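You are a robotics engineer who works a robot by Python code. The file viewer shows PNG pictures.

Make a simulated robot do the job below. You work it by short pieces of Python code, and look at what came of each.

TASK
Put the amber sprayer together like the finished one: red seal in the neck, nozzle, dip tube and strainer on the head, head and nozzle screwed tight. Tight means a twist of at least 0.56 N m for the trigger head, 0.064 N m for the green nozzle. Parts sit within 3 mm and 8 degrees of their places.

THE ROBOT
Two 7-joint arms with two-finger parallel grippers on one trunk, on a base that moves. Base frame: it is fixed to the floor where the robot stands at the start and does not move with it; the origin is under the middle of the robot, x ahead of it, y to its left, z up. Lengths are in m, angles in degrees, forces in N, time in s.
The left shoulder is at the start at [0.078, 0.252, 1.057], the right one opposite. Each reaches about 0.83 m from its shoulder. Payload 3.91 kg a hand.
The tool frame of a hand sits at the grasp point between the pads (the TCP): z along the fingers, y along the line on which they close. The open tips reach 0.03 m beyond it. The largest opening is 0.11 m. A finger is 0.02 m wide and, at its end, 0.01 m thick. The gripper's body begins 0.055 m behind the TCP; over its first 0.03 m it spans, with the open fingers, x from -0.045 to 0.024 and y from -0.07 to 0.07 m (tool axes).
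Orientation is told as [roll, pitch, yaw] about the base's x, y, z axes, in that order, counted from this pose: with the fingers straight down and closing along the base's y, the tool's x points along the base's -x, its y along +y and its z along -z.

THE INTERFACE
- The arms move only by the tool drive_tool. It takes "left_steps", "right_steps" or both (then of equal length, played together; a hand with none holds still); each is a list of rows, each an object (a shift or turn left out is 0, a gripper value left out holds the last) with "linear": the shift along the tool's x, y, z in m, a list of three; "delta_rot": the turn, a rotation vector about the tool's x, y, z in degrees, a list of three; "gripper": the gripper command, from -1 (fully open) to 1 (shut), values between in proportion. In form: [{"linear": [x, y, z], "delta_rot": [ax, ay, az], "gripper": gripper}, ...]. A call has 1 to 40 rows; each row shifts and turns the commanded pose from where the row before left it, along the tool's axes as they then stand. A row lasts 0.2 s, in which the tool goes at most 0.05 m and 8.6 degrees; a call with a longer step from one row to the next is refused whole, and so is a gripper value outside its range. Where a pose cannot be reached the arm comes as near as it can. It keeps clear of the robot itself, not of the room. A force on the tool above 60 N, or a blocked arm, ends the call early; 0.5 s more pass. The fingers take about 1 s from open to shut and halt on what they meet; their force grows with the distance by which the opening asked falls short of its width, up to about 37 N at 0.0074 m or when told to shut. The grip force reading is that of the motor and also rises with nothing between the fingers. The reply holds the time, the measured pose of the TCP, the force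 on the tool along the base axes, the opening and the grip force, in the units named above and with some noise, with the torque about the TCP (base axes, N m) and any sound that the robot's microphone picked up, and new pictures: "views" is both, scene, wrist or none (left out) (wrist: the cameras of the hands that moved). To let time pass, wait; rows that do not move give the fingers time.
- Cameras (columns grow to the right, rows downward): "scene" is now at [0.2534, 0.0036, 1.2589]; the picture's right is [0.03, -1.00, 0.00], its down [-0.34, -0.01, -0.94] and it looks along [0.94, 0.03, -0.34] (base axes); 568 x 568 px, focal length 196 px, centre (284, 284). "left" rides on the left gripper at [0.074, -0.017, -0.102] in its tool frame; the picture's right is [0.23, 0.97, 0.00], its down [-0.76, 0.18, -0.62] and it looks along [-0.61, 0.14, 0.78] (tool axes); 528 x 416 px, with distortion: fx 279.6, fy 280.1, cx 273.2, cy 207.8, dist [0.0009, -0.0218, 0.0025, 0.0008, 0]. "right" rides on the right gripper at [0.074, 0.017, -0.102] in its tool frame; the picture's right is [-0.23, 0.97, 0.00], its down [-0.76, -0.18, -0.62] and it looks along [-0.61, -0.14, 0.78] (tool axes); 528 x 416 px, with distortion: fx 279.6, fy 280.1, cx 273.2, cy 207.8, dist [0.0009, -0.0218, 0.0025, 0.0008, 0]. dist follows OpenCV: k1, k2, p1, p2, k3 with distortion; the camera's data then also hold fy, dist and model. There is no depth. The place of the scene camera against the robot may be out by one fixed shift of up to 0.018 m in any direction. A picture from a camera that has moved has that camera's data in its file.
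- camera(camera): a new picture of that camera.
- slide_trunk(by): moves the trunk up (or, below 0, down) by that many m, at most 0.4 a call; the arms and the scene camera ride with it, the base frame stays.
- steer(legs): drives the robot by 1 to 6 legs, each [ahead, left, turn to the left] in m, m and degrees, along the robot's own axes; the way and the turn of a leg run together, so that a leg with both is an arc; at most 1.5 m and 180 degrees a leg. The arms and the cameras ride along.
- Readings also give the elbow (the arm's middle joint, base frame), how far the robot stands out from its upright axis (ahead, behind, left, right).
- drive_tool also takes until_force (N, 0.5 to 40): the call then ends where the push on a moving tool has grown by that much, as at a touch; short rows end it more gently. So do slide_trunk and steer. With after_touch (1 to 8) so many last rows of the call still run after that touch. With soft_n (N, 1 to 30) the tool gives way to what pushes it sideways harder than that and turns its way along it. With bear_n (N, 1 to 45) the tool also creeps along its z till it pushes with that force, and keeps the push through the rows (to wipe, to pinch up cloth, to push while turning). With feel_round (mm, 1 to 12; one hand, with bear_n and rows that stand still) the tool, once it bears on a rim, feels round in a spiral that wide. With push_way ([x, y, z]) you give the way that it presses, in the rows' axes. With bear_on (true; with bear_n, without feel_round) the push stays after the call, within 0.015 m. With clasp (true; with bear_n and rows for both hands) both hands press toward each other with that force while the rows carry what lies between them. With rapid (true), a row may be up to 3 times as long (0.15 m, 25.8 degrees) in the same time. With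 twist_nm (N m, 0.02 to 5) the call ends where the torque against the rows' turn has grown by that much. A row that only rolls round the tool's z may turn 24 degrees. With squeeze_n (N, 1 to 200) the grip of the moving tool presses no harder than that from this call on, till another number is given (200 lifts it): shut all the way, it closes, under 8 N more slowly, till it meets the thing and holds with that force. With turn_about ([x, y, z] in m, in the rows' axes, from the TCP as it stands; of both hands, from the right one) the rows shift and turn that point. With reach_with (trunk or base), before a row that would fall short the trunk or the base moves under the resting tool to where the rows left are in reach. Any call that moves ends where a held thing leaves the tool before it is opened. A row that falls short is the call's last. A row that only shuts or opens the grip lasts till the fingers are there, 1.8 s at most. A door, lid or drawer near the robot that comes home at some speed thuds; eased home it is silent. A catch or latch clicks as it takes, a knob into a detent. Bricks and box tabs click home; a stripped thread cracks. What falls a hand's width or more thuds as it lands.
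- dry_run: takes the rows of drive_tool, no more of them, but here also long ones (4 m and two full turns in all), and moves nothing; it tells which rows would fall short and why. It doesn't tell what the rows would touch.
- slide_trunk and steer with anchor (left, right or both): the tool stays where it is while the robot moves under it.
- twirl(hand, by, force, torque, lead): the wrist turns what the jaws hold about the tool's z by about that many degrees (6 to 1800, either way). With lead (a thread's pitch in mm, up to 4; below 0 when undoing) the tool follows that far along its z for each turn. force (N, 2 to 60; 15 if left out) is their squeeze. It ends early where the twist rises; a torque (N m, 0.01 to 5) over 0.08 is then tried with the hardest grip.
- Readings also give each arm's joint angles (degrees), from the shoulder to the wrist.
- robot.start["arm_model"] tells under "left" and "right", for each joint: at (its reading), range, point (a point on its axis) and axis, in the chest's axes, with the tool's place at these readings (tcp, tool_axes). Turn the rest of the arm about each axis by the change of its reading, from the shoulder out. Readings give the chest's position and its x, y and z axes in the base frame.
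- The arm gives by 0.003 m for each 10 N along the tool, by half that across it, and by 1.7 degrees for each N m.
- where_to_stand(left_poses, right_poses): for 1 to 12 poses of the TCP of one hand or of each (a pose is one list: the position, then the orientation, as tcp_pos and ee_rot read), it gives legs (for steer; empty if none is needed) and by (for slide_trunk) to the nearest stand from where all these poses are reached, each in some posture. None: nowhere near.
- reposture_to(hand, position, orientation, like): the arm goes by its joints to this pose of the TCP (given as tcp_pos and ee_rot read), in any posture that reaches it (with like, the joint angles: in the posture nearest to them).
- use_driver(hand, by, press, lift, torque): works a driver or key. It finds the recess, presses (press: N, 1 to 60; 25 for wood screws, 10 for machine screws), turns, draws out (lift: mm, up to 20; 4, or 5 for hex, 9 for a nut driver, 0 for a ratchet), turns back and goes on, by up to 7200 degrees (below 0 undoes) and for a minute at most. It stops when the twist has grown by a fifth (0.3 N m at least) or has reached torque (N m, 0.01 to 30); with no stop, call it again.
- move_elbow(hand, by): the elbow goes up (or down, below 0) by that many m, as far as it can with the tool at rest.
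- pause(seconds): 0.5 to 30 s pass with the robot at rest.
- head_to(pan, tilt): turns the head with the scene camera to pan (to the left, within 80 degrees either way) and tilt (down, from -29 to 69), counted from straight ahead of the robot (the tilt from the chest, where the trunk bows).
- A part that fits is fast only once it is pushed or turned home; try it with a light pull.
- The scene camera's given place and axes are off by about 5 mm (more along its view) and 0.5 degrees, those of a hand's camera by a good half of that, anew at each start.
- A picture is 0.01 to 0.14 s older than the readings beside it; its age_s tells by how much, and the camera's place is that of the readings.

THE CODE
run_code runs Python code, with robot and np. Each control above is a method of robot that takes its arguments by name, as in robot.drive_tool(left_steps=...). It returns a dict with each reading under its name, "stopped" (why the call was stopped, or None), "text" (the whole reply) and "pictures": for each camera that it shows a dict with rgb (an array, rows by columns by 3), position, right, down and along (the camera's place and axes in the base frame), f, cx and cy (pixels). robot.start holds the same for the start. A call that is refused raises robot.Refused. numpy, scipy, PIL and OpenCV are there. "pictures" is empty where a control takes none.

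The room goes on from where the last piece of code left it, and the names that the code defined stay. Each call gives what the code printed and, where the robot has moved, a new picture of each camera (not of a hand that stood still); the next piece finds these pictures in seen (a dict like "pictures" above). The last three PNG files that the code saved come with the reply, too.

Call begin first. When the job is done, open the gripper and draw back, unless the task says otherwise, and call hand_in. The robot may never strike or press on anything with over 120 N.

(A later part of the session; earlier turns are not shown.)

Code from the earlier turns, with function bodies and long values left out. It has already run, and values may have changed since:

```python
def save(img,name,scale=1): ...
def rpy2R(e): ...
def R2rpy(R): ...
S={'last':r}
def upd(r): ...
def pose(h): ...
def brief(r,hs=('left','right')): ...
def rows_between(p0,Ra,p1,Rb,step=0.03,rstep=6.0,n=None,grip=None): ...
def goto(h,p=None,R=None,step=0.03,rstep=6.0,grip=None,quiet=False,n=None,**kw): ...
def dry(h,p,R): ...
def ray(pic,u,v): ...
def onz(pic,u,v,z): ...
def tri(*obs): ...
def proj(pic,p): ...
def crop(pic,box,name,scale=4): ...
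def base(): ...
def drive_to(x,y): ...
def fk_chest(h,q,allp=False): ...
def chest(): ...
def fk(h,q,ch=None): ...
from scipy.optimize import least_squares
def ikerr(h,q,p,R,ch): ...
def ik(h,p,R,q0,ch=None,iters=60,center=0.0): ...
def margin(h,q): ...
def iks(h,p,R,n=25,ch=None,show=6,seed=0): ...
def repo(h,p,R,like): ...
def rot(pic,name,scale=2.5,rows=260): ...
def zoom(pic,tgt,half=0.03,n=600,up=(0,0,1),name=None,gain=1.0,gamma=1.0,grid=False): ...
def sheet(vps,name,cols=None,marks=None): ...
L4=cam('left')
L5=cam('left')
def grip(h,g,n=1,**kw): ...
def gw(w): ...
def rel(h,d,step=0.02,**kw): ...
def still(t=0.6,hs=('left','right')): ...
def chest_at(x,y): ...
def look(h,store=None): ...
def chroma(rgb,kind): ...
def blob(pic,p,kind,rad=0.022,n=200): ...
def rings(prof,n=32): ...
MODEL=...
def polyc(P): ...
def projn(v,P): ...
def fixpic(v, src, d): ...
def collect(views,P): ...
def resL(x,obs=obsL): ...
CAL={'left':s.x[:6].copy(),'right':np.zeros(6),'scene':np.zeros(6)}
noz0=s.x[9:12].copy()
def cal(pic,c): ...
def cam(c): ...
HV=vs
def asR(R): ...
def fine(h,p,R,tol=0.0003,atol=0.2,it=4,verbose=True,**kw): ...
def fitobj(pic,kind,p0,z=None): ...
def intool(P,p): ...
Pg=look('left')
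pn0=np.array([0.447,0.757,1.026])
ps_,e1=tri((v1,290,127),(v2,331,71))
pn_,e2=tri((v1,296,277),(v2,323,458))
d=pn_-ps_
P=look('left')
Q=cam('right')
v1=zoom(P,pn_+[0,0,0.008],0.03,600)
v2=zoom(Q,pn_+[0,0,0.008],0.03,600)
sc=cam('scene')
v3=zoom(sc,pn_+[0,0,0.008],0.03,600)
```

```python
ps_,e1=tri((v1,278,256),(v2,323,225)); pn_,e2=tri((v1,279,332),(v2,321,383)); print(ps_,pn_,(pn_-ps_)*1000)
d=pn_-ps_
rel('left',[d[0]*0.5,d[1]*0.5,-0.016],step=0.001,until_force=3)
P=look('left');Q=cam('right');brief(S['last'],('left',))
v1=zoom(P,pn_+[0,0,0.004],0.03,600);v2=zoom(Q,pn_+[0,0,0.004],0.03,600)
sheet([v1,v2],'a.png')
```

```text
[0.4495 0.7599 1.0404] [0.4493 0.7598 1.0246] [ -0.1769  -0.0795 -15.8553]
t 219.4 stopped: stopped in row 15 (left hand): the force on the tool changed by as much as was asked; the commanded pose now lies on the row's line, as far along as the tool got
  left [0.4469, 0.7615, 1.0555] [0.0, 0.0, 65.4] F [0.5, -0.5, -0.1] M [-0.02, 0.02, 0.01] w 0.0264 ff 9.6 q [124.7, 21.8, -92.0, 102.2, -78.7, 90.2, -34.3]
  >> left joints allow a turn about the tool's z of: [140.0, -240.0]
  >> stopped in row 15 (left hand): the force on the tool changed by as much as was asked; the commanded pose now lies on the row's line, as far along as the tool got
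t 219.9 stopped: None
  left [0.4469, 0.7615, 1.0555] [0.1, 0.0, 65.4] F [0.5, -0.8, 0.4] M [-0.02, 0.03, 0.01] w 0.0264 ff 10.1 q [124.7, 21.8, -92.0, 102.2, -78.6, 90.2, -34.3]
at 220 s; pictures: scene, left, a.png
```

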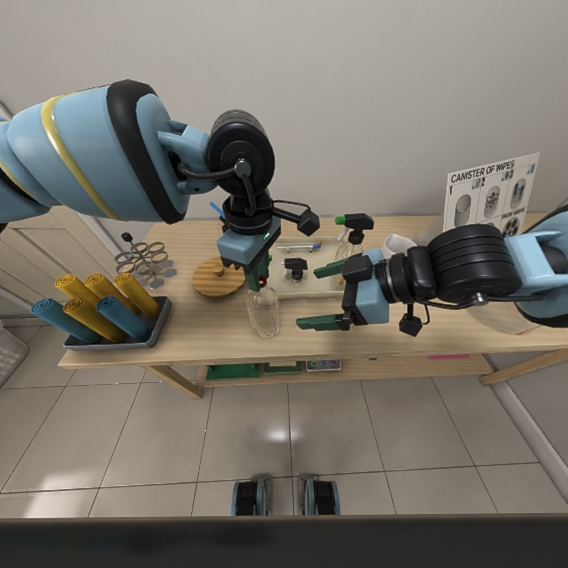

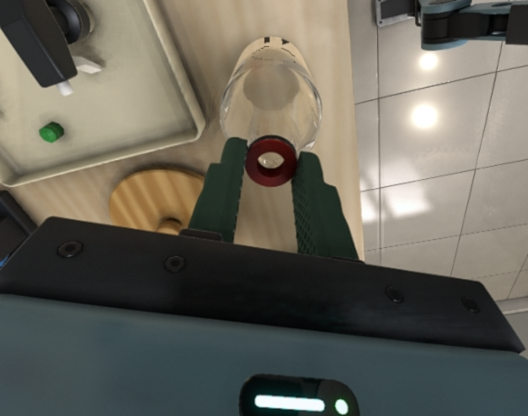

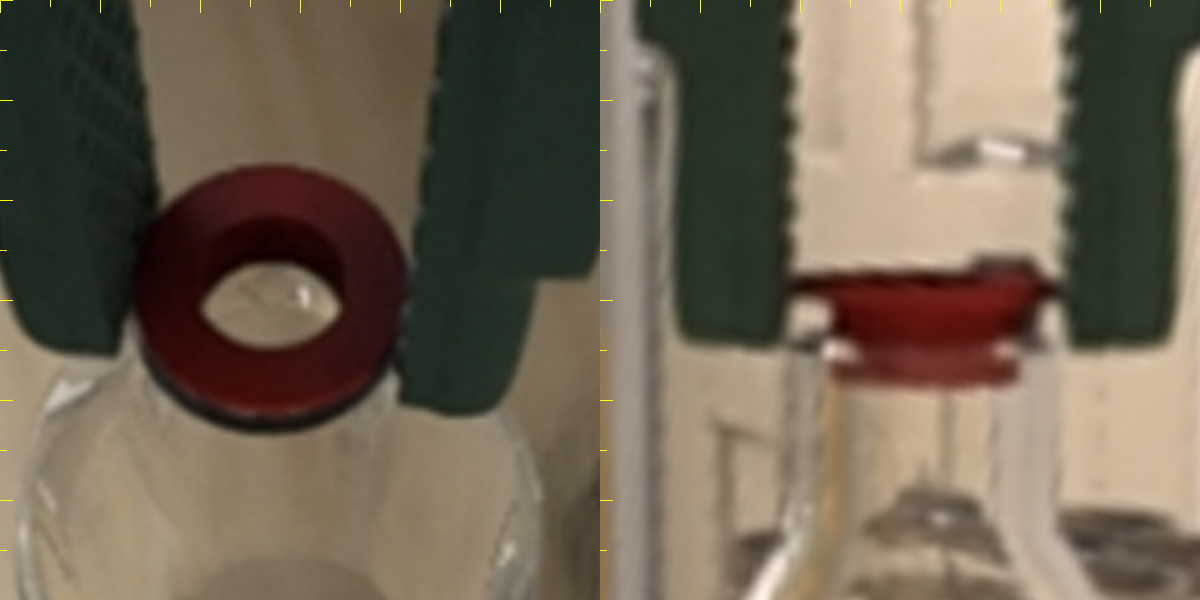

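```python
grip('left',gw(0.038),n=2)
rel('left',[0,0,0.018],step=0.006)
P=look('left');Q=cam('right')
v1=zoom(P,pn_+[0,0,0.004],0.03,600);v2=zoom(Q,pn_+[0,0,0.004],0.03,600)
sheet([v1,v2],'a.png')
```

```text
t 220.9 stopped: None
  left [0.4469, 0.7615, 1.0556] [0.1, 0.0, 65.4] F [-0.6, 0.7, -0.1] M [0.02, 0.01, -0.03] w 0.0387 ff 0.1 q [124.7, 21.8, -92.0, 102.2, -78.6, 90.2, -34.3]
  >> left joints allow a turn about the tool's z of: [140.0, -240.0]
t 221.8 stopped: None
  left [0.4488, 0.7611, 1.0733] [0.0, 0.0, 65.4] F [-1.0, 0.9, 0.5] M [-0.02, -0.03, -0.04] w 0.0387 ff 0.0 q [126.2, 21.7, -90.6, 101.5, -77.0, 91.8, -34.6]
  >> left joints allow a turn about the tool's z of: [140.0, -240.0]
at 222 s; pictures: scene, left, a.png
```

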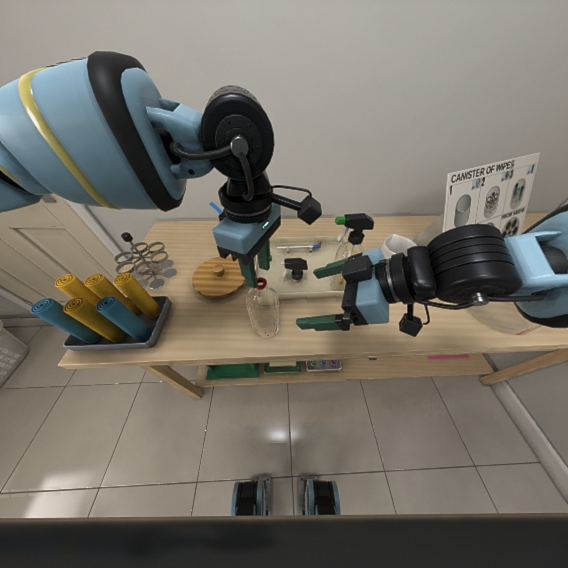

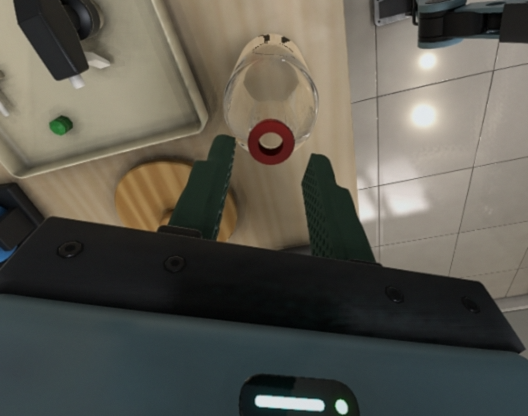

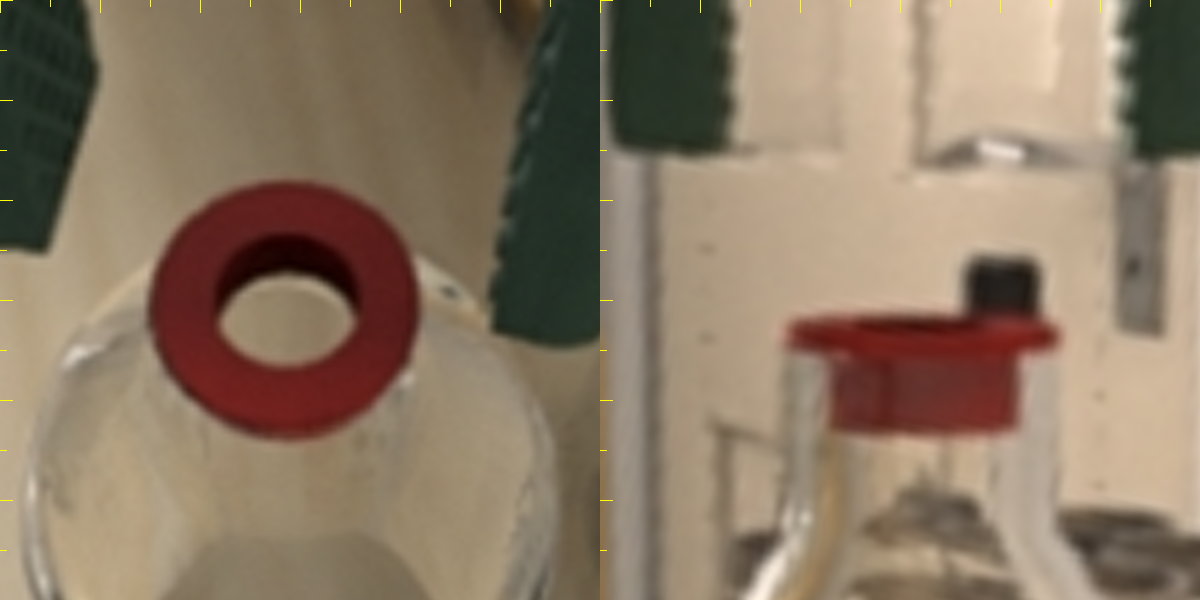

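```python
grip('left',gw(0.006),n=1)
rel('left',[0,0,-0.03],step=0.0015,until_force=14)
still(0.6,('left',))
Q=cam('right');v1=zoom(Q,pn_+[0,0,0.004],0.03,600)
```

```text
t 224.9 stopped: None
  left [0.4489, 0.7611, 1.0732] [0.0, 0.0, 65.4] F [0.6, -0.7, -0.1] M [0.0, 0.04, 0.0] w 0.0067 ff 0.1 q [126.2, 21.7, -90.6, 101.4, -77.0, 91.9, -34.7]
  >> left joints allow a turn about the tool's z of: [140.0, -240.0]
t 228.8 stopped: stopped in row 17 (left hand): the force on the tool changed by as much as was asked; the commanded pose now lies on the row's line, as far along as the tool got
  left [0.4494, 0.7611, 1.0564] [0.0, 0.0, 65.4] F [-0.1, -0.3, 0.0] M [-0.01, 0.01, -0.01] w 0.0067 ff 0.1 q [124.6, 21.8, -91.4, 102.0, -78.7, 90.7, -34.4]
  >> left joints allow a turn about the tool's z of: [140.0, -240.0]
  >> stopped in row 17 (left hand): the force on the tool changed by as much as was asked; the commanded pose now lies on the row's line, as far along as the tool got
t 229.4 stopped: None
  left [0.4495, 0.761, 1.0564] [0.0, 0.0, 65.4] F [0.6, -0.1, 0.0] M [0.03, 0.01, -0.02] w 0.0067 ff 0.0 q [124.5, 21.8, -91.4, 102.0, -78.7, 90.7, -34.4]
at 230 s; pictures: scene, left
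```

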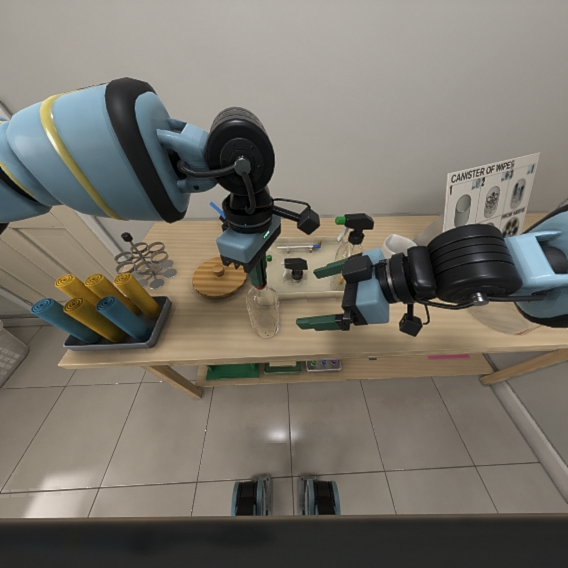

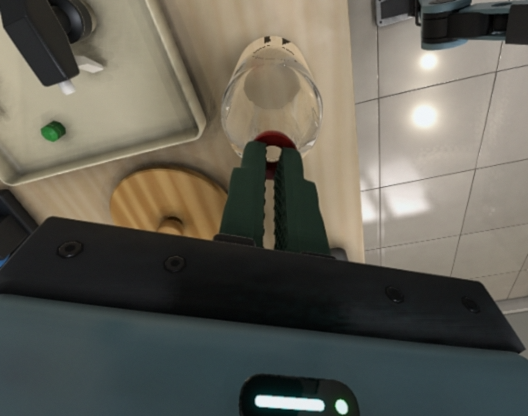

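```python
r=upd(robot.drive_tool(left_steps=[{}]*10,bear_n=20)); brief(r,('left',))
Q=cam('right');v2=zoom(Q,pn_+[0,0,0.004],0.03,600)
rel('left',[0,0,0.04],step=0.008)
Q=cam('right');v3=zoom(Q,pn_+[0,0,0.004],0.03,600)
sheet([v1,v2,v3],'a.png')
```

```text
t 231.8 stopped: None
  left [0.4491, 0.7609, 1.0563] [-0.1, -0.1, 65.4] F [0.9, 3.0, 18.8] M [0.08, 0.05, -0.02] w 0.0068 ff 0.2 q [124.4, 21.9, -91.3, 102.2, -79.1, 90.6, -34.1]
  >> left joints allow a turn about the tool's z of: [130.0, -210.0]
t 233.3 stopped: None
  left [0.4481, 0.7612, 1.0871] [0.1, 0.1, 65.4] F [0.1, 0.7, -0.2] M [0.01, -0.01, -0.01] w 0.0067 ff 0.1 q [126.8, 21.6, -89.0, 100.9, -76.0, 93.6, -34.7]
  >> left joints allow a turn about the tool's z of: [140.0, -240.0]
at 233 s; pictures: scene, left, a.png
```

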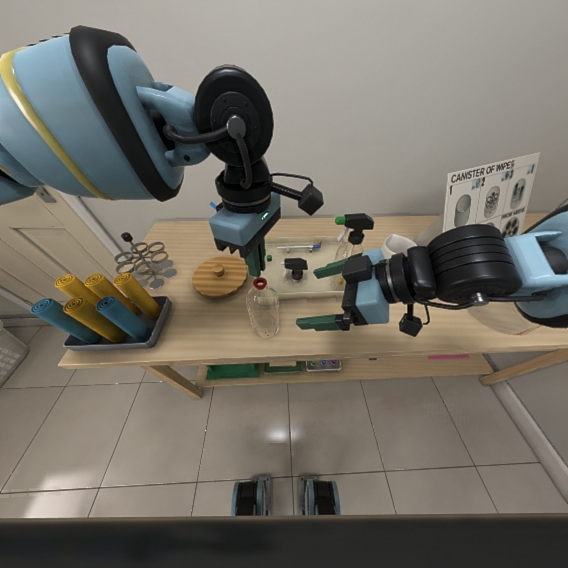

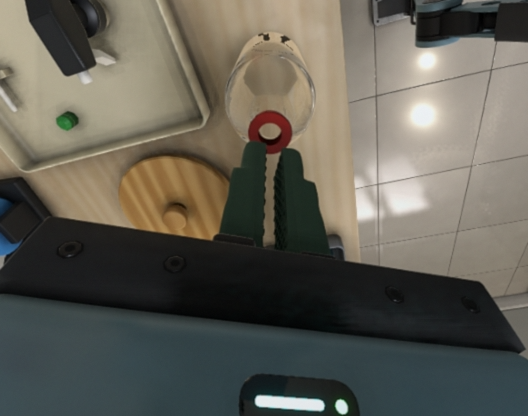

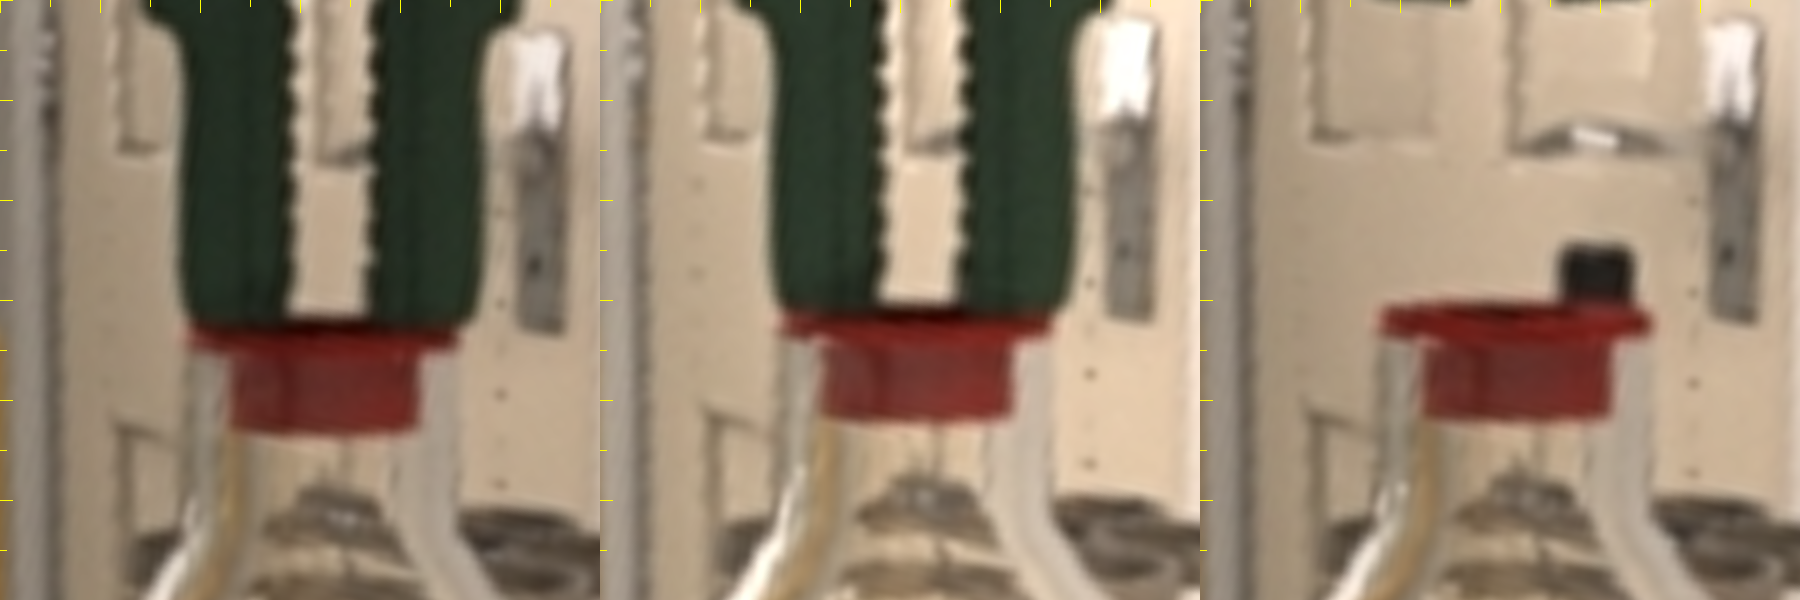

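```python
goto('left',[0.46,0.82,1.16],[0,0,65],quiet=True,grip=gw(0.05))
goto('left',[0.44,1.02,1.17],[0,0,20],quiet=True)
VR=[]
look('right',VR)
print(dry('right',[0.44,0.66,1.14],[0,0,30]))
goto('right',[0.44,0.66,1.14],[0,-20,50],quiet=True); look('right',VR)
plan=[([0.45,0.75,1.12],[0,0,20]),([0.45,0.75,1.10],[0,0,-30]),([0.46,0.75,1.10],[0,0,-80]),([0.46,0.75,1.10],[0,0,-130]),([0.46,0.75,1.10],[0,0,-180]),([0.46,0.75,1.10],[0,0,-230]),([0.47,0.75,1.17],[0,0,-200]),([0.47,0.73,1.17],[0,0,-140]),([0.48,0.73,1.17],[0,0,-70]),([0.48,0.73,1.17],[0,0,0])]
for p,e in plan:
    r=goto('right',p,e,quiet=True,rstep=8); look('right',VR); print(r['stopped'],r['right_tcp_pos'],r['right_ee_rot'],r['right_joint angles'],'reach' in r['text'])
    if r['stopped'] or 'reach' in r['text']: brief(r,()); break
```

```text
every row is in reach
None [0.45, 0.7488, 1.1173] [-0.1, -0.1, 19.8] [140.9, 5.3, -102.5, 86.3, -61.1, 83.3, -123.6] False
None [0.4513, 0.7518, 1.0999] [0.1, 0.2, -30.1] [145.7, 3.1, -110.6, 86.8, -55.0, 76.1, -76.8] False
None [0.4597, 0.7499, 1.1012] [-0.1, -0.2, -80.1] [151.4, 0.2, -118.5, 85.0, -46.6, 71.8, -32.7] False
None [0.4584, 0.7504, 1.0996] [0.0, 0.0, -130.5] [151.3, -0.1, -119.3, 85.2, -46.3, 70.7, 17.4] False
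None [0.4593, 0.7497, 1.1003] [0.0, 0.1, 179.9] [151.1, 0.0, -118.9, 84.7, -46.6, 71.3, 67.0] False
None [0.4625, 0.7498, 1.0993] [0.1, 0.0, 129.9] [151.9, -0.6, -120.3, 84.6, -45.0, 70.4, 115.9] False
None [0.47, 0.7501, 1.1712] [0.0, 0.0, 159.9] [151.7, 1.1, -111.2, 76.4, -47.2, 83.5, 85.1] False
None [0.4678, 0.7292, 1.1698] [0.0, 0.1, -139.8] [144.7, 6.8, -100.9, 80.3, -57.7, 89.4, 30.0] False
None [0.4809, 0.7305, 1.1705] [-0.1, -0.1, -69.8] [138.0, 6.2, -92.9, 76.5, -65.5, 95.9, -39.5] False
None [0.48, 0.7315, 1.1692] [-0.3, 0.0, 0.3] [133.0, 6.2, -85.7, 77.1, -71.5, 100.7, -107.1] False
at 262 s; pictures: scene, right, left
```

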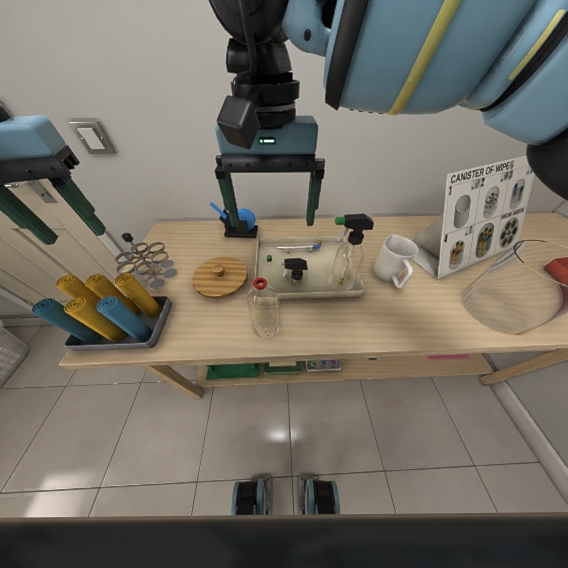

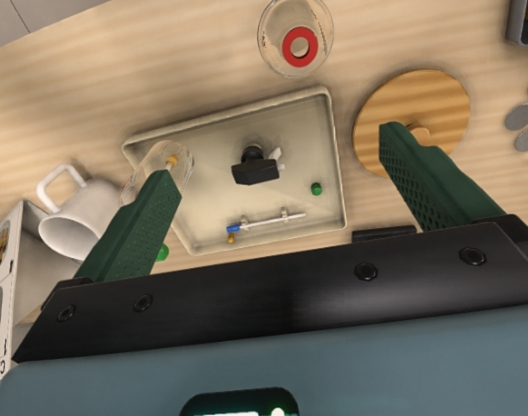

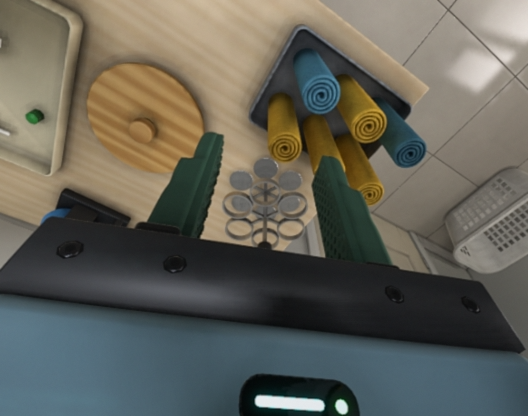

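```python
MODEL['red']=rings([(0.0093,0),(0.0135,0.008),(0.0135,0.0102)])
PP={'red':np.array([0.449,0.761,1.0162]),'green':noz0}
obsR=collect([v['raw'] for v in VR],PP)
def resR(x):
    d=x[:6];P={'red':x[6:9],'green':noz0};out=[]
    for i,k,v,src in obsR:
        w=fixpic(v,src,d);out+=list((polyc(projn(w,MODEL[k]+P[k]))-v['c'])*v['mmpp']*(1 if k=='red' else 0.6))
    return np.r_[out,d[:3]/0.004*0.5,d[3:]/0.006*0.5,(x[8]-1.0162)/0.0005*0.5]
s2=least_squares(resR,np.r_[np.zeros(6),PP['red']],x_scale=0.001,loss='soft_l1',f_scale=0.7);print(s2.x[:3]*1000,np.degrees(s2.x[3:6]),s2.x[6:]);print([(o[0],o[1][0],e) for o,e in zip(obsR,np.round(resR(s2.x)[:-7].reshape(-1,2),1).tolist())])
print(np.sqrt(np.diag(np.linalg.inv(s2.jac.T@s2.jac)))*0.5*1000)
```

```text
[-0.4266  0.7252  3.0143] [ 0.203   0.6099 -0.3613] [0.4487 0.7589 1.0164]
[(0, 'r', [-0.6, 1.9]), (1, 'r', [0.3, -0.5]), (2, 'r', [-0.2, -0.3]), (3, 'r', [-0.6, -0.1]), (4, 'r', [-0.6, -1.0]), (4, 'g', [-0.1, -0.3]), (5, 'r', [0.7, -0.1]), (6, 'r', [0.3, 0.2]), (7, 'r', [0.5, 0.8]), (8, 'r', [0.0, -0.1]), (9, 'r', [-0.9, -0.3]), (10, 'r', [0.3, -0.7]), (10, 'g', [-0.2, 0.2]), (11, 'r', [-0.4, 0.6])]
[0.8491 0.8901 1.8048 4.3301 3.8028 3.1631 0.2276 0.2486 0.5106]
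at 262 s; pictures: none, as the robot has not moved
```

```python
CAL['right']=s2.x[:6].copy(); neck=s2.x[6:9]+[0,0,0.0102]
L4c,L5c=cal(L4,'left'),cal(L5,'left')
va=zoom(L4c,[0.575,0.54,1.03],0.07,700);vb=zoom(L5c,[0.575,0.54,1.03],0.07,700)
sheet([va,vb],'a.png')
def segd(p,a,b):
    t=np.clip((p-a)@(b-a)/((b-a)@(b-a)),0,1);return np.linalg.norm(p-a-t*(b-a))
q=S['last']['right_joint angles']
for p,e in (([0.55,0.69,1.15],[0,0,-88]),([0.607,0.672,1.05],[0,0,-88]),([0.607,0.672,0.933],[0,0,-88])):
    q,er,pts=ik('right',np.array(p),rpy2R(e),q); print(np.round(q),round(er,4),pts[3],pts[5],[round(segd(np.array(f),pts[3],pts[5]),3) for f in([0.575,0.595,1.065],[0.575,0.535,1.075],[0.449,0.759,1.026])])
```

```text
[135.   7. -96.  65. -69.  96. -34.] 0.0 [0.3644 0.4472 1.297 ] [0.55 0.69 1.34] [np.float64(0.275), np.float64(0.272), np.float64(0.333)]
[ 124.    5. -101.   55.  -75.   89.  -44.] 0.0 [0.3815 0.4612 1.2381] [0.607 0.672 1.24 ] [np.float64(0.178), np.float64(0.182), np.float64(0.274)]
[ 114.    4. -105.   55.  -80.   79.  -43.] 0.0 [0.3874 0.4623 1.1781] [0.607 0.672 1.123] [np.float64(0.078), np.float64(0.103), np.float64(0.202)]
at 262 s; pictures: a.png
```

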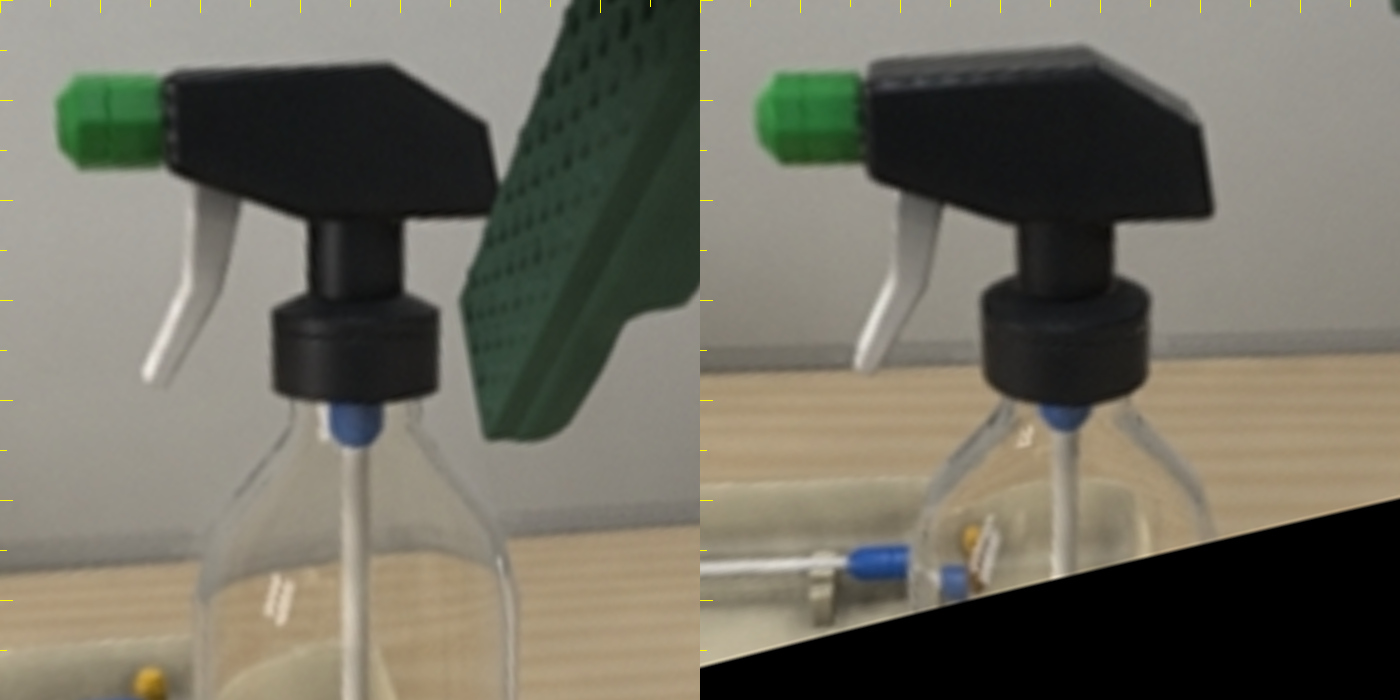

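```python
ftip=tri((va,57,122),(vb,57,117));ftop=tri((va,392,65),(vb,390,54));fback=tri((va,490,124),(vb,497,115));fcol=tri((va,356,391),(vb,366,378));fblue=tri((va,356,446),(vb,366,428))
print(ftip,ftop,fback,fcol,fblue,sep='\n')
F=[ftip[0]+[0,0,0.008],ftop[0]]
for bx,by in((0.0,0.71),(0.08,0.8),(0.08,0.9),(0.12,0.85)):
    ch=chest_at(bx,by)
    for q0 in([114,4,-105,55,-80,79,-43],[140,20,-125,80,-55,65,-40]):
        q,er,pts=ik('right',np.array([0.607,0.672,0.933]),rpy2R([0,0,-88]),q0,ch)
        u=(pts[3]-pts[5]);u/=np.linalg.norm(u)
        print(bx,by,np.round(q),round(er,4),np.round(pts[3],2),'thin',[round(segd(f,pts[5],pts[5]+0.1*u),3) for f in F],'fat',[round(segd(f,pts[5]+0.1*u,pts[3]),3) for f in F])
```

```text
(array([0.586 , 0.596 , 1.0749]), [0.0001333612383772926, 0.0001333612383770694])
(array([0.5827, 0.5311, 1.0867]), [0.0012183849187806085, 0.0012183849187806701])
(array([0.5826, 0.5105, 1.0749]), [0.0010201246540247398, 0.0010201246540249638])
(array([0.5854, 0.5365, 1.0191]), [0.0003257225050535113, 0.0003257225050534815])
(array([0.5858, 0.5364, 1.0071]), [0.00031870555994461115, 0.00031870555994454214])
0.0 0.71 [ 114.    4. -105.   55.  -80.   79.  -43.] 0.0 [0.39 0.46 1.18] thin [np.float64(0.065), np.float64(0.102)] fat [np.float64(0.077), np.float64(0.102)]
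0.0 0.71 [ 124.   -0. -127.   55.  -57.   68.  -47.] 0.0 [0.38 0.48 1.22] thin [np.float64(0.074), np.float64(0.116)] fat [np.float64(0.09), np.float64(0.116)]
0.08 0.8 [ 119.   27. -108.   91.  -84.   75.  -30.] 0.0 [0.44 0.42 1.2 ] thin [np.float64(0.063), np.float64(0.091)] fat [np.float64(0.073), np.float64(0.089)]
0.08 0.8 [ 135.   18. -133.   91.  -65.   57.  -35.] 0.0 [0.44 0.47 1.28] thin [np.float64(0.078), np.float64(0.118)] fat [np.float64(0.098), np.float64(0.119)]
0.08 0.9 [ 120.   41. -110.   95.  -85.   75.  -39.] 0.0 [0.4  0.45 1.2 ] thin [np.float64(0.067), np.float64(0.102)] fat [np.float64(0.08), np.float64(0.102)]
0.08 0.9 [ 137.   31. -137.   95.  -68.   57.  -44.] 0.0 [0.41 0.49 1.28] thin [np.float64(0.08), np.float64(0.125)] fat [np.float64(0.102), np.float64(0.127)]
0.12 0.85 [ 121.   37. -110.  104.  -87.   74.  -28.] 0.0 [0.45 0.42 1.21] thin [np.float64(0.063), np.float64(0.09)] fat [np.float64(0.074), np.float64(0.088)]
0.12 0.85 [ 140.   27. -137.  104.  -70.   54.  -32.] 0.0 [0.46 0.47 1.3 ] thin [np.float64(0.08), np.float64(0.121)] fat [np.float64(0.101), np.float64(0.122)]
at 262 s; pictures: none, as the robot has not moved
```

```python
goto('right',[0.48,0.52,1.19],[0,0,-45],quiet=True,grip=gw(0.05))
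goto('left',[0.42,0.98,1.19],[0,0,10],quiet=True)
r=upd(robot.steer(legs=[drive_to(0.0,0.93)])); print(base())
goto('right',[0.606,0.70,1.16],[0,0,-88])
r=upd(robot.move_elbow(hand='right',by=0.06)); brief(r,('right',)); print(r['right_elbow'])
goto('right',[0.606,0.695,1.06],[0,0,-88],step=0.015); print(S['last']['right_elbow'])
r=upd(robot.head_to(pan=-25,tilt=42)); brief(r,()); save(r['pictures']['scene']['rgb'],'a.png',2)
```

```text
[ 0.002   0.9339 -0.2   ]
t 270.0 stopped: None
  right [0.6068, 0.6994, 1.1603] [-0.3, -0.1, -88.2] F [1.5, 0.1, 0.1] M [0.01, 0.02, 0.0] w 0.0504 ff 0.0 q [132.3, 27.4, -95.8, 61.1, -75.9, 101.8, -57.7]
  >> right joints allow a turn about the tool's z of: [240.0, -110.0]
t 271.3 stopped: None
  right [0.6061, 0.6995, 1.1607] [-0.1, 0.0, -88.2] F [0.7, -0.9, 0.0] M [0.02, -0.01, 0.0] w 0.0504 ff 0.1 q [146.0, 22.6, -125.8, 61.2, -53.1, 88.6, -64.0]
[0.3245, 0.5763, 1.3379]
t 273.2 stopped: None
  right [0.6063, 0.6963, 1.0604] [-0.1, -0.1, -88.2] F [-0.4, -0.3, -0.7] M [0.0, -0.02, -0.02] w 0.0504 ff 0.1 q [136.6, 26.9, -123.7, 69.3, -61.3, 79.1, -59.1]
  >> right joints allow a turn about the tool's z of: [240.0, -110.0]
[0.336, 0.5558, 1.2943]
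t 274.5 stopped: None
at 274 s; pictures: scene, right, left, a.png
```

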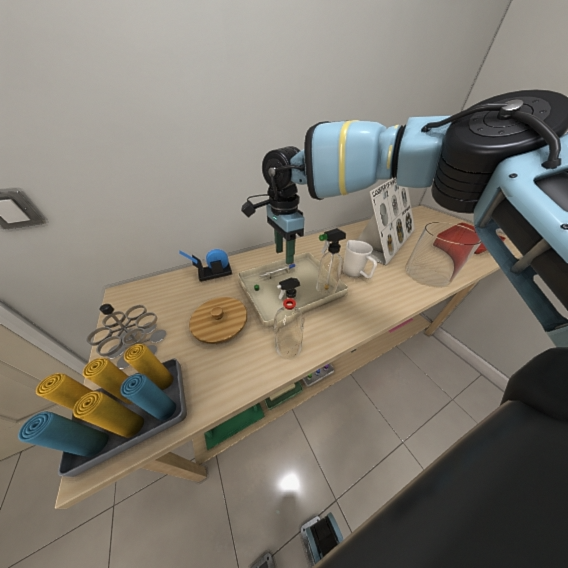

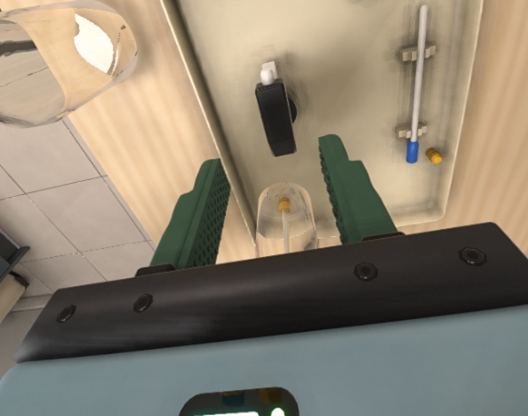

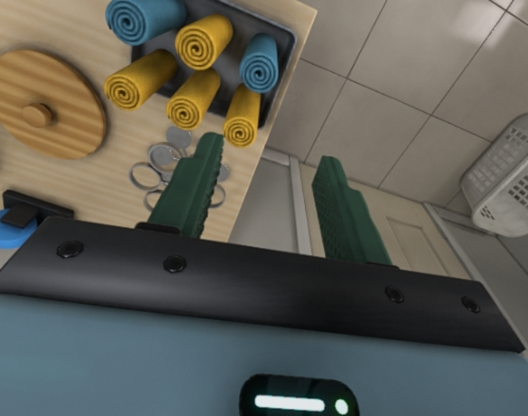

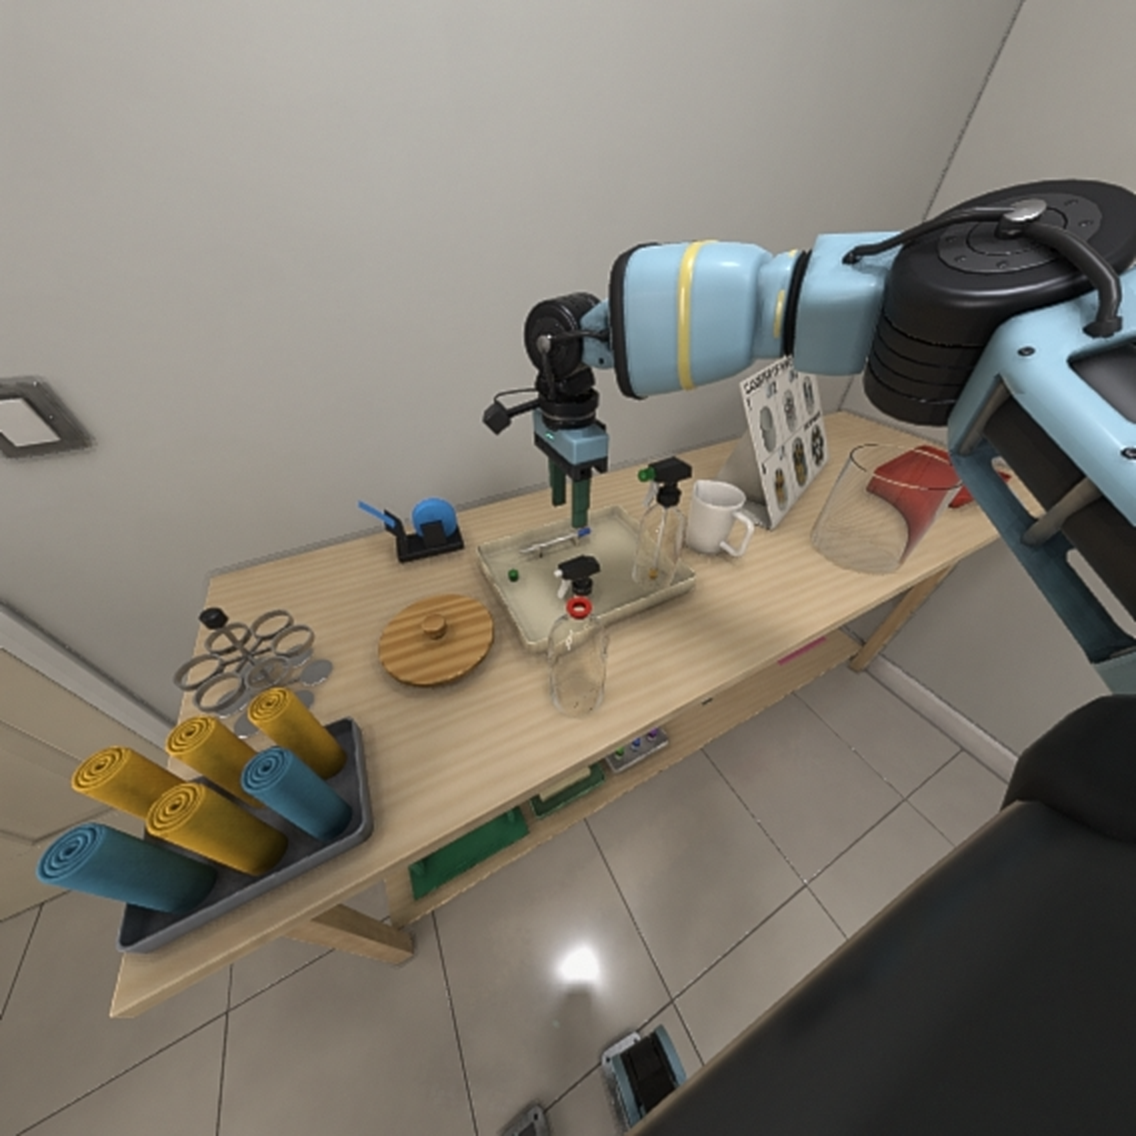

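```python
a=HV[0]
o,d=ray(a,361.5,500); hp=o+d*(0.6066-o[0])/d[0]; print('axis',hp)
for nm,uv in(('collar bottom',(361,540)),('collar top edge',(361,470)),('shroud bottom',(361,386))):
    o,d=ray(a,*uv); print(nm,o+d*(0.6066-o[0])/d[0])
hax=np.array([0.6066,hp[1]])
goto('right',[hax[0],hax[1]+0.005,0.99],[0,0,-88],step=0.01,until_force=3)
P=look('right');sc=cam('scene')
v1=zoom(P,[hax[0],hax[1]+0.01,0.93],0.05,600,up=(0,-1,0));v2=zoom(sc,[0.59,0.63,1.06],0.16,600)
sheet([v1,v2],'a.png',marks=[[0.605,0.7207,0.9275],[0.6072,0.6664,0.938]])
```

```text
axis [0.6066 0.6712 0.8791]
collar bottom [0.6066 0.6712 0.8698]
collar top edge [0.6066 0.6714 0.886 ]
shroud bottom [0.6066 0.6716 0.9049]
t 277.9 stopped: None
  right [0.6075, 0.6762, 0.9878] [-0.2, 0.1, -87.8] F [0.1, 0.7, 0.1] M [-0.01, -0.06, 0.01] w 0.0504 ff 0.0 q [131.2, 29.9, -124.4, 71.4, -65.7, 73.0, -59.7]
  >> right joints allow a turn about the tool's z of: [240.0, -110.0]
at 278 s; pictures: scene, right, a.png
```

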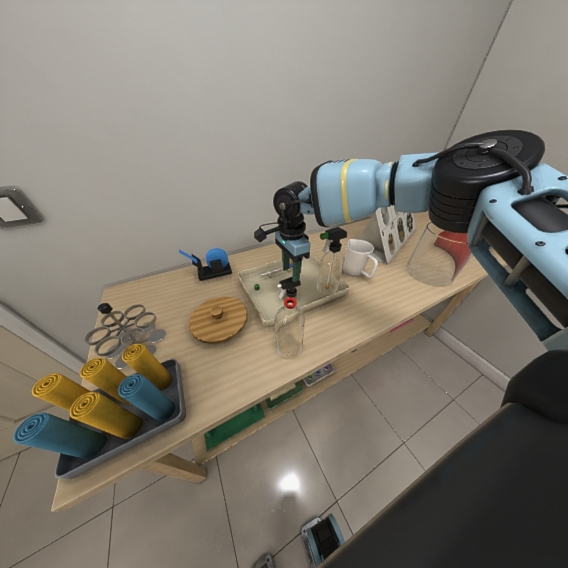

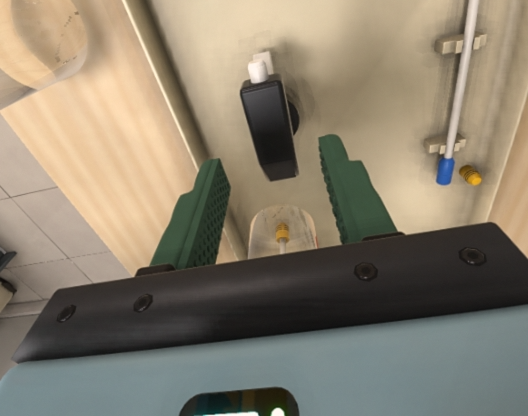

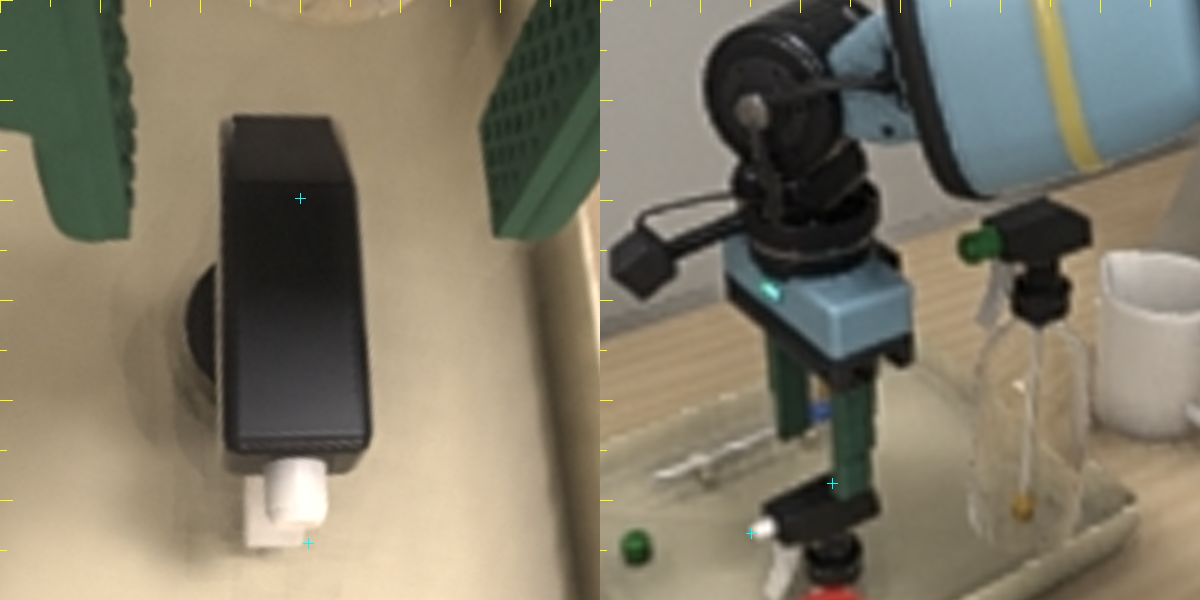

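```python
goto('right',[0.6085,0.6695,0.955],[0,0,-88],step=0.006,until_force=2.5)
sc=cam('scene');v2=zoom(sc,[0.59,0.63,1.06],0.16,600)
P=look('right')
v1=zoom(P,[hax[0],hax[1]+0.01,0.93],0.05,600,up=(0,-1,0))
sheet([v1,v2],'a.png',marks=[[0.6068,0.7177,0.9275],[0.609,0.6634,0.938]])
```

```text
t 280.3 stopped: None
  right [0.6061, 0.668, 0.9556] [0.3, -0.2, -87.6] F [-0.1, -0.2, 0.0] M [-0.01, 0.02, -0.01] w 0.0504 ff 0.0 q [128.3, 30.4, -125.0, 71.4, -67.8, 69.8, -59.8]
  >> right joints allow a turn about the tool's z of: [240.0, -110.0]
at 281 s; pictures: scene, right, a.png
```

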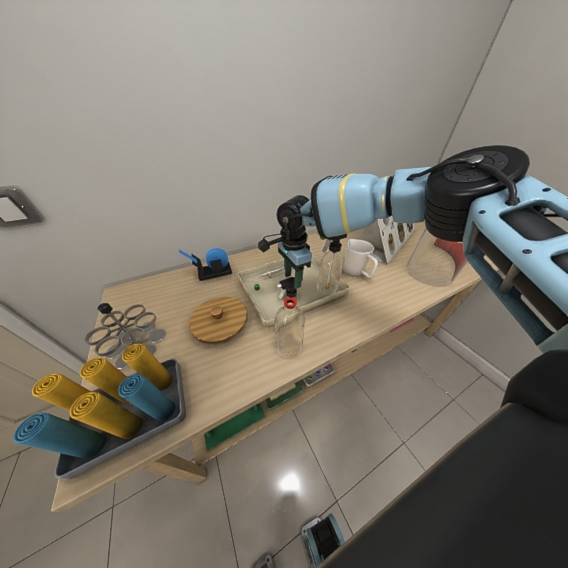

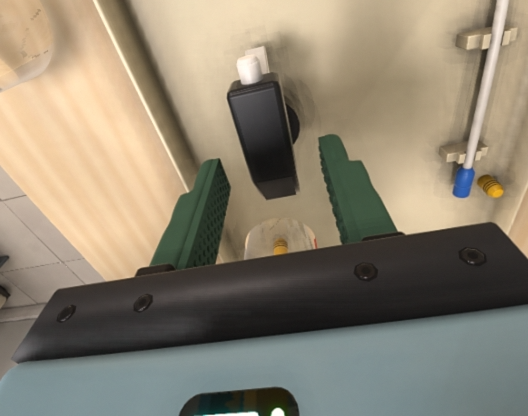

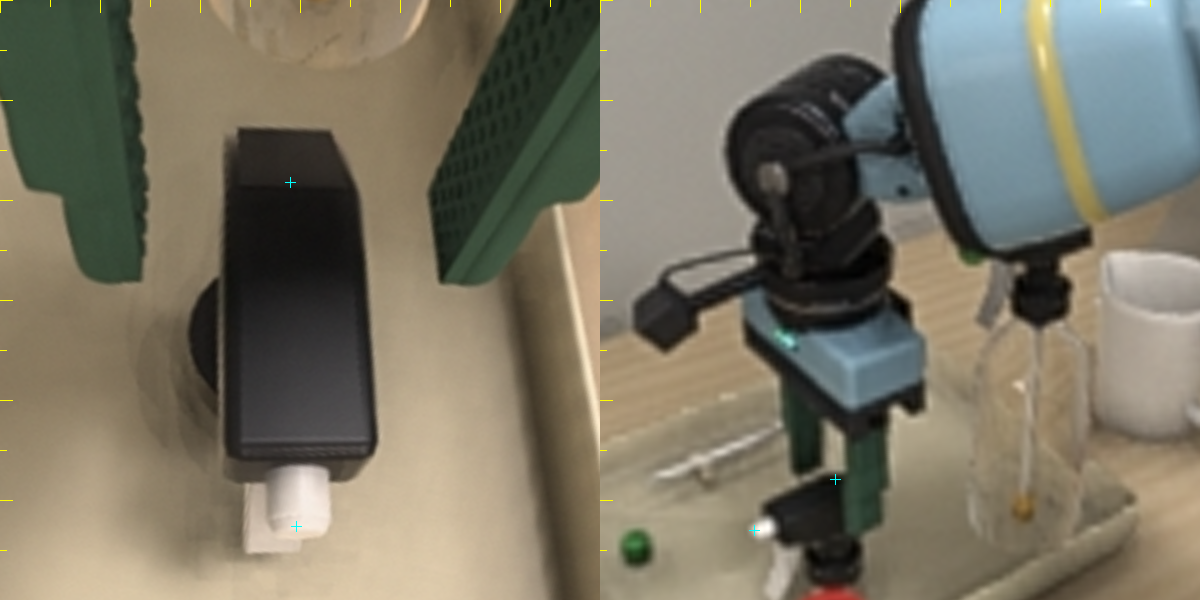

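```python
q=S['last']['right_joint angles']
q,er,pts=ik('right',np.array([0.608,0.669,0.934]),rpy2R([0,0,-88]),q);u=(pts[3]-pts[5]);u/=np.linalg.norm(u)
print('thin',[round(segd(f,pts[5],pts[5]+0.1*u),3) for f in F],'fat',[round(segd(f,pts[5]+0.09*u,pts[3]),3) for f in F])
goto('right',[0.6085,0.669,0.934],[0,0,-88],step=0.004,until_force=2)
sc=cam('scene');v2=zoom(sc,[0.59,0.63,1.06],0.16,600)
P=look('right');brief(S['last'],('right',))
v1=zoom(P,[hax[0],hax[1]+0.01,0.93],0.05,600,up=(0,-1,0))
sheet([v1,v2],'a.png',marks=[[0.6068,0.7177,0.9275],[0.609,0.6634,0.938]])
```

```text
thin [np.float64(0.079), np.float64(0.129)] fat [np.float64(0.096), np.float64(0.131)]
t 282.5 stopped: None
  right [0.6098, 0.6706, 0.933] [-0.2, 0.0, -88.0] F [0.9, 0.1, -0.4] M [0.01, 0.0, -0.01] w 0.0504 ff 0.1 q [125.3, 29.4, -124.9, 69.2, -68.0, 68.4, -60.1]
  >> right joints allow a turn about the tool's z of: [240.0, -110.0]
t 283.0 stopped: None
  right [0.6097, 0.6705, 0.9329] [-0.2, 0.0, -88.0] F [-0.2, 0.2, 0.3] M [0.0, -0.02, -0.02] w 0.0504 ff 0.1 q [125.3, 29.4, -124.9, 69.2, -68.1, 68.4, -60.1]
at 283 s; pictures: scene, right, a.png
```

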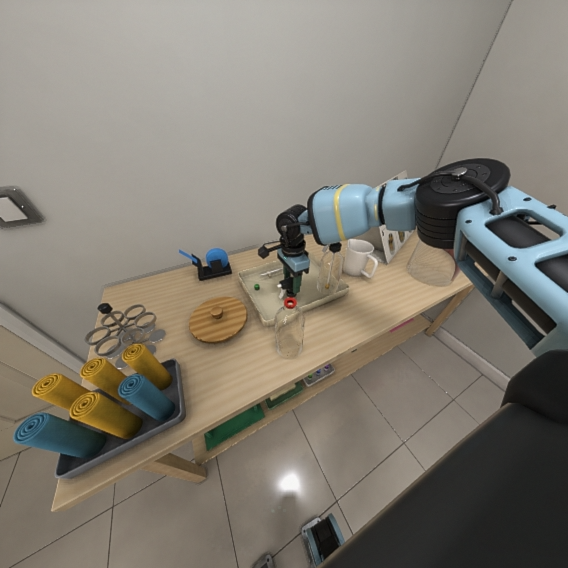

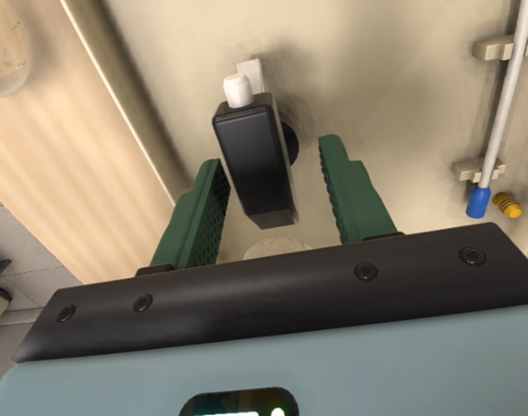

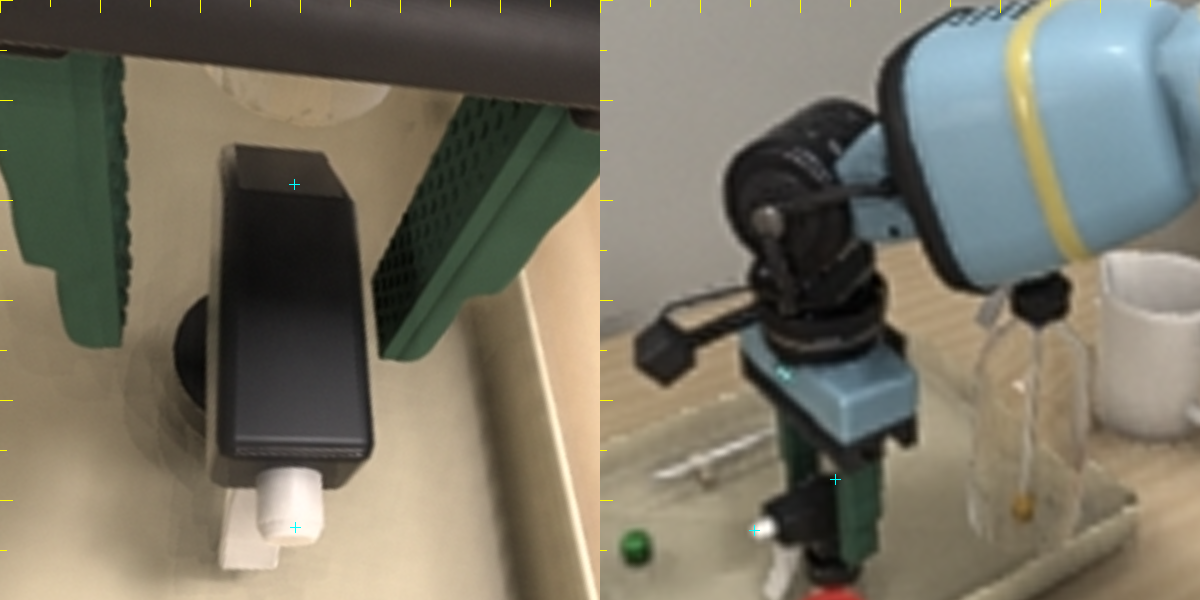

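```python
grip('right',1,n=3,squeeze_n=200)
Ph0=look('right'); 
rel('right',[0,0,0.04],step=0.004,until_force=6)
Ph1=look('right'); brief(S['last'],('right',))
```

```text
t 284.4 stopped: None
  right [0.6096, 0.6704, 0.9331] [-0.1, 0.0, -88.0] F [-0.3, 0.2, 0.5] M [0.01, 0.03, -0.01] w 0.0229 ff 36.7 q [125.4, 29.4, -124.9, 69.2, -68.1, 68.4, -60.1]
  >> right joints allow a turn about the tool's z of: [240.0, -110.0]
t 287.4 stopped: None
  right [0.6089, 0.6701, 0.9755] [-0.2, 0.0, -88.1] F [0.9, -0.1, -0.6] M [0.0, -0.05, 0.0] w 0.0229 ff 36.6 q [129.1, 30.2, -123.4, 70.3, -67.2, 72.6, -59.8]
  >> right joints allow a turn about the tool's z of: [240.0, -110.0]
t 287.9 stopped: None
  right [0.609, 0.6701, 0.9757] [-0.1, 0.0, -88.0] F [-0.7, -0.5, -0.6] M [0.03, -0.03, 0.02] w 0.0229 ff 37.2 q [129.1, 30.2, -123.4, 70.3, -67.2, 72.6, -59.8]
at 288 s; pictures: scene, right
```

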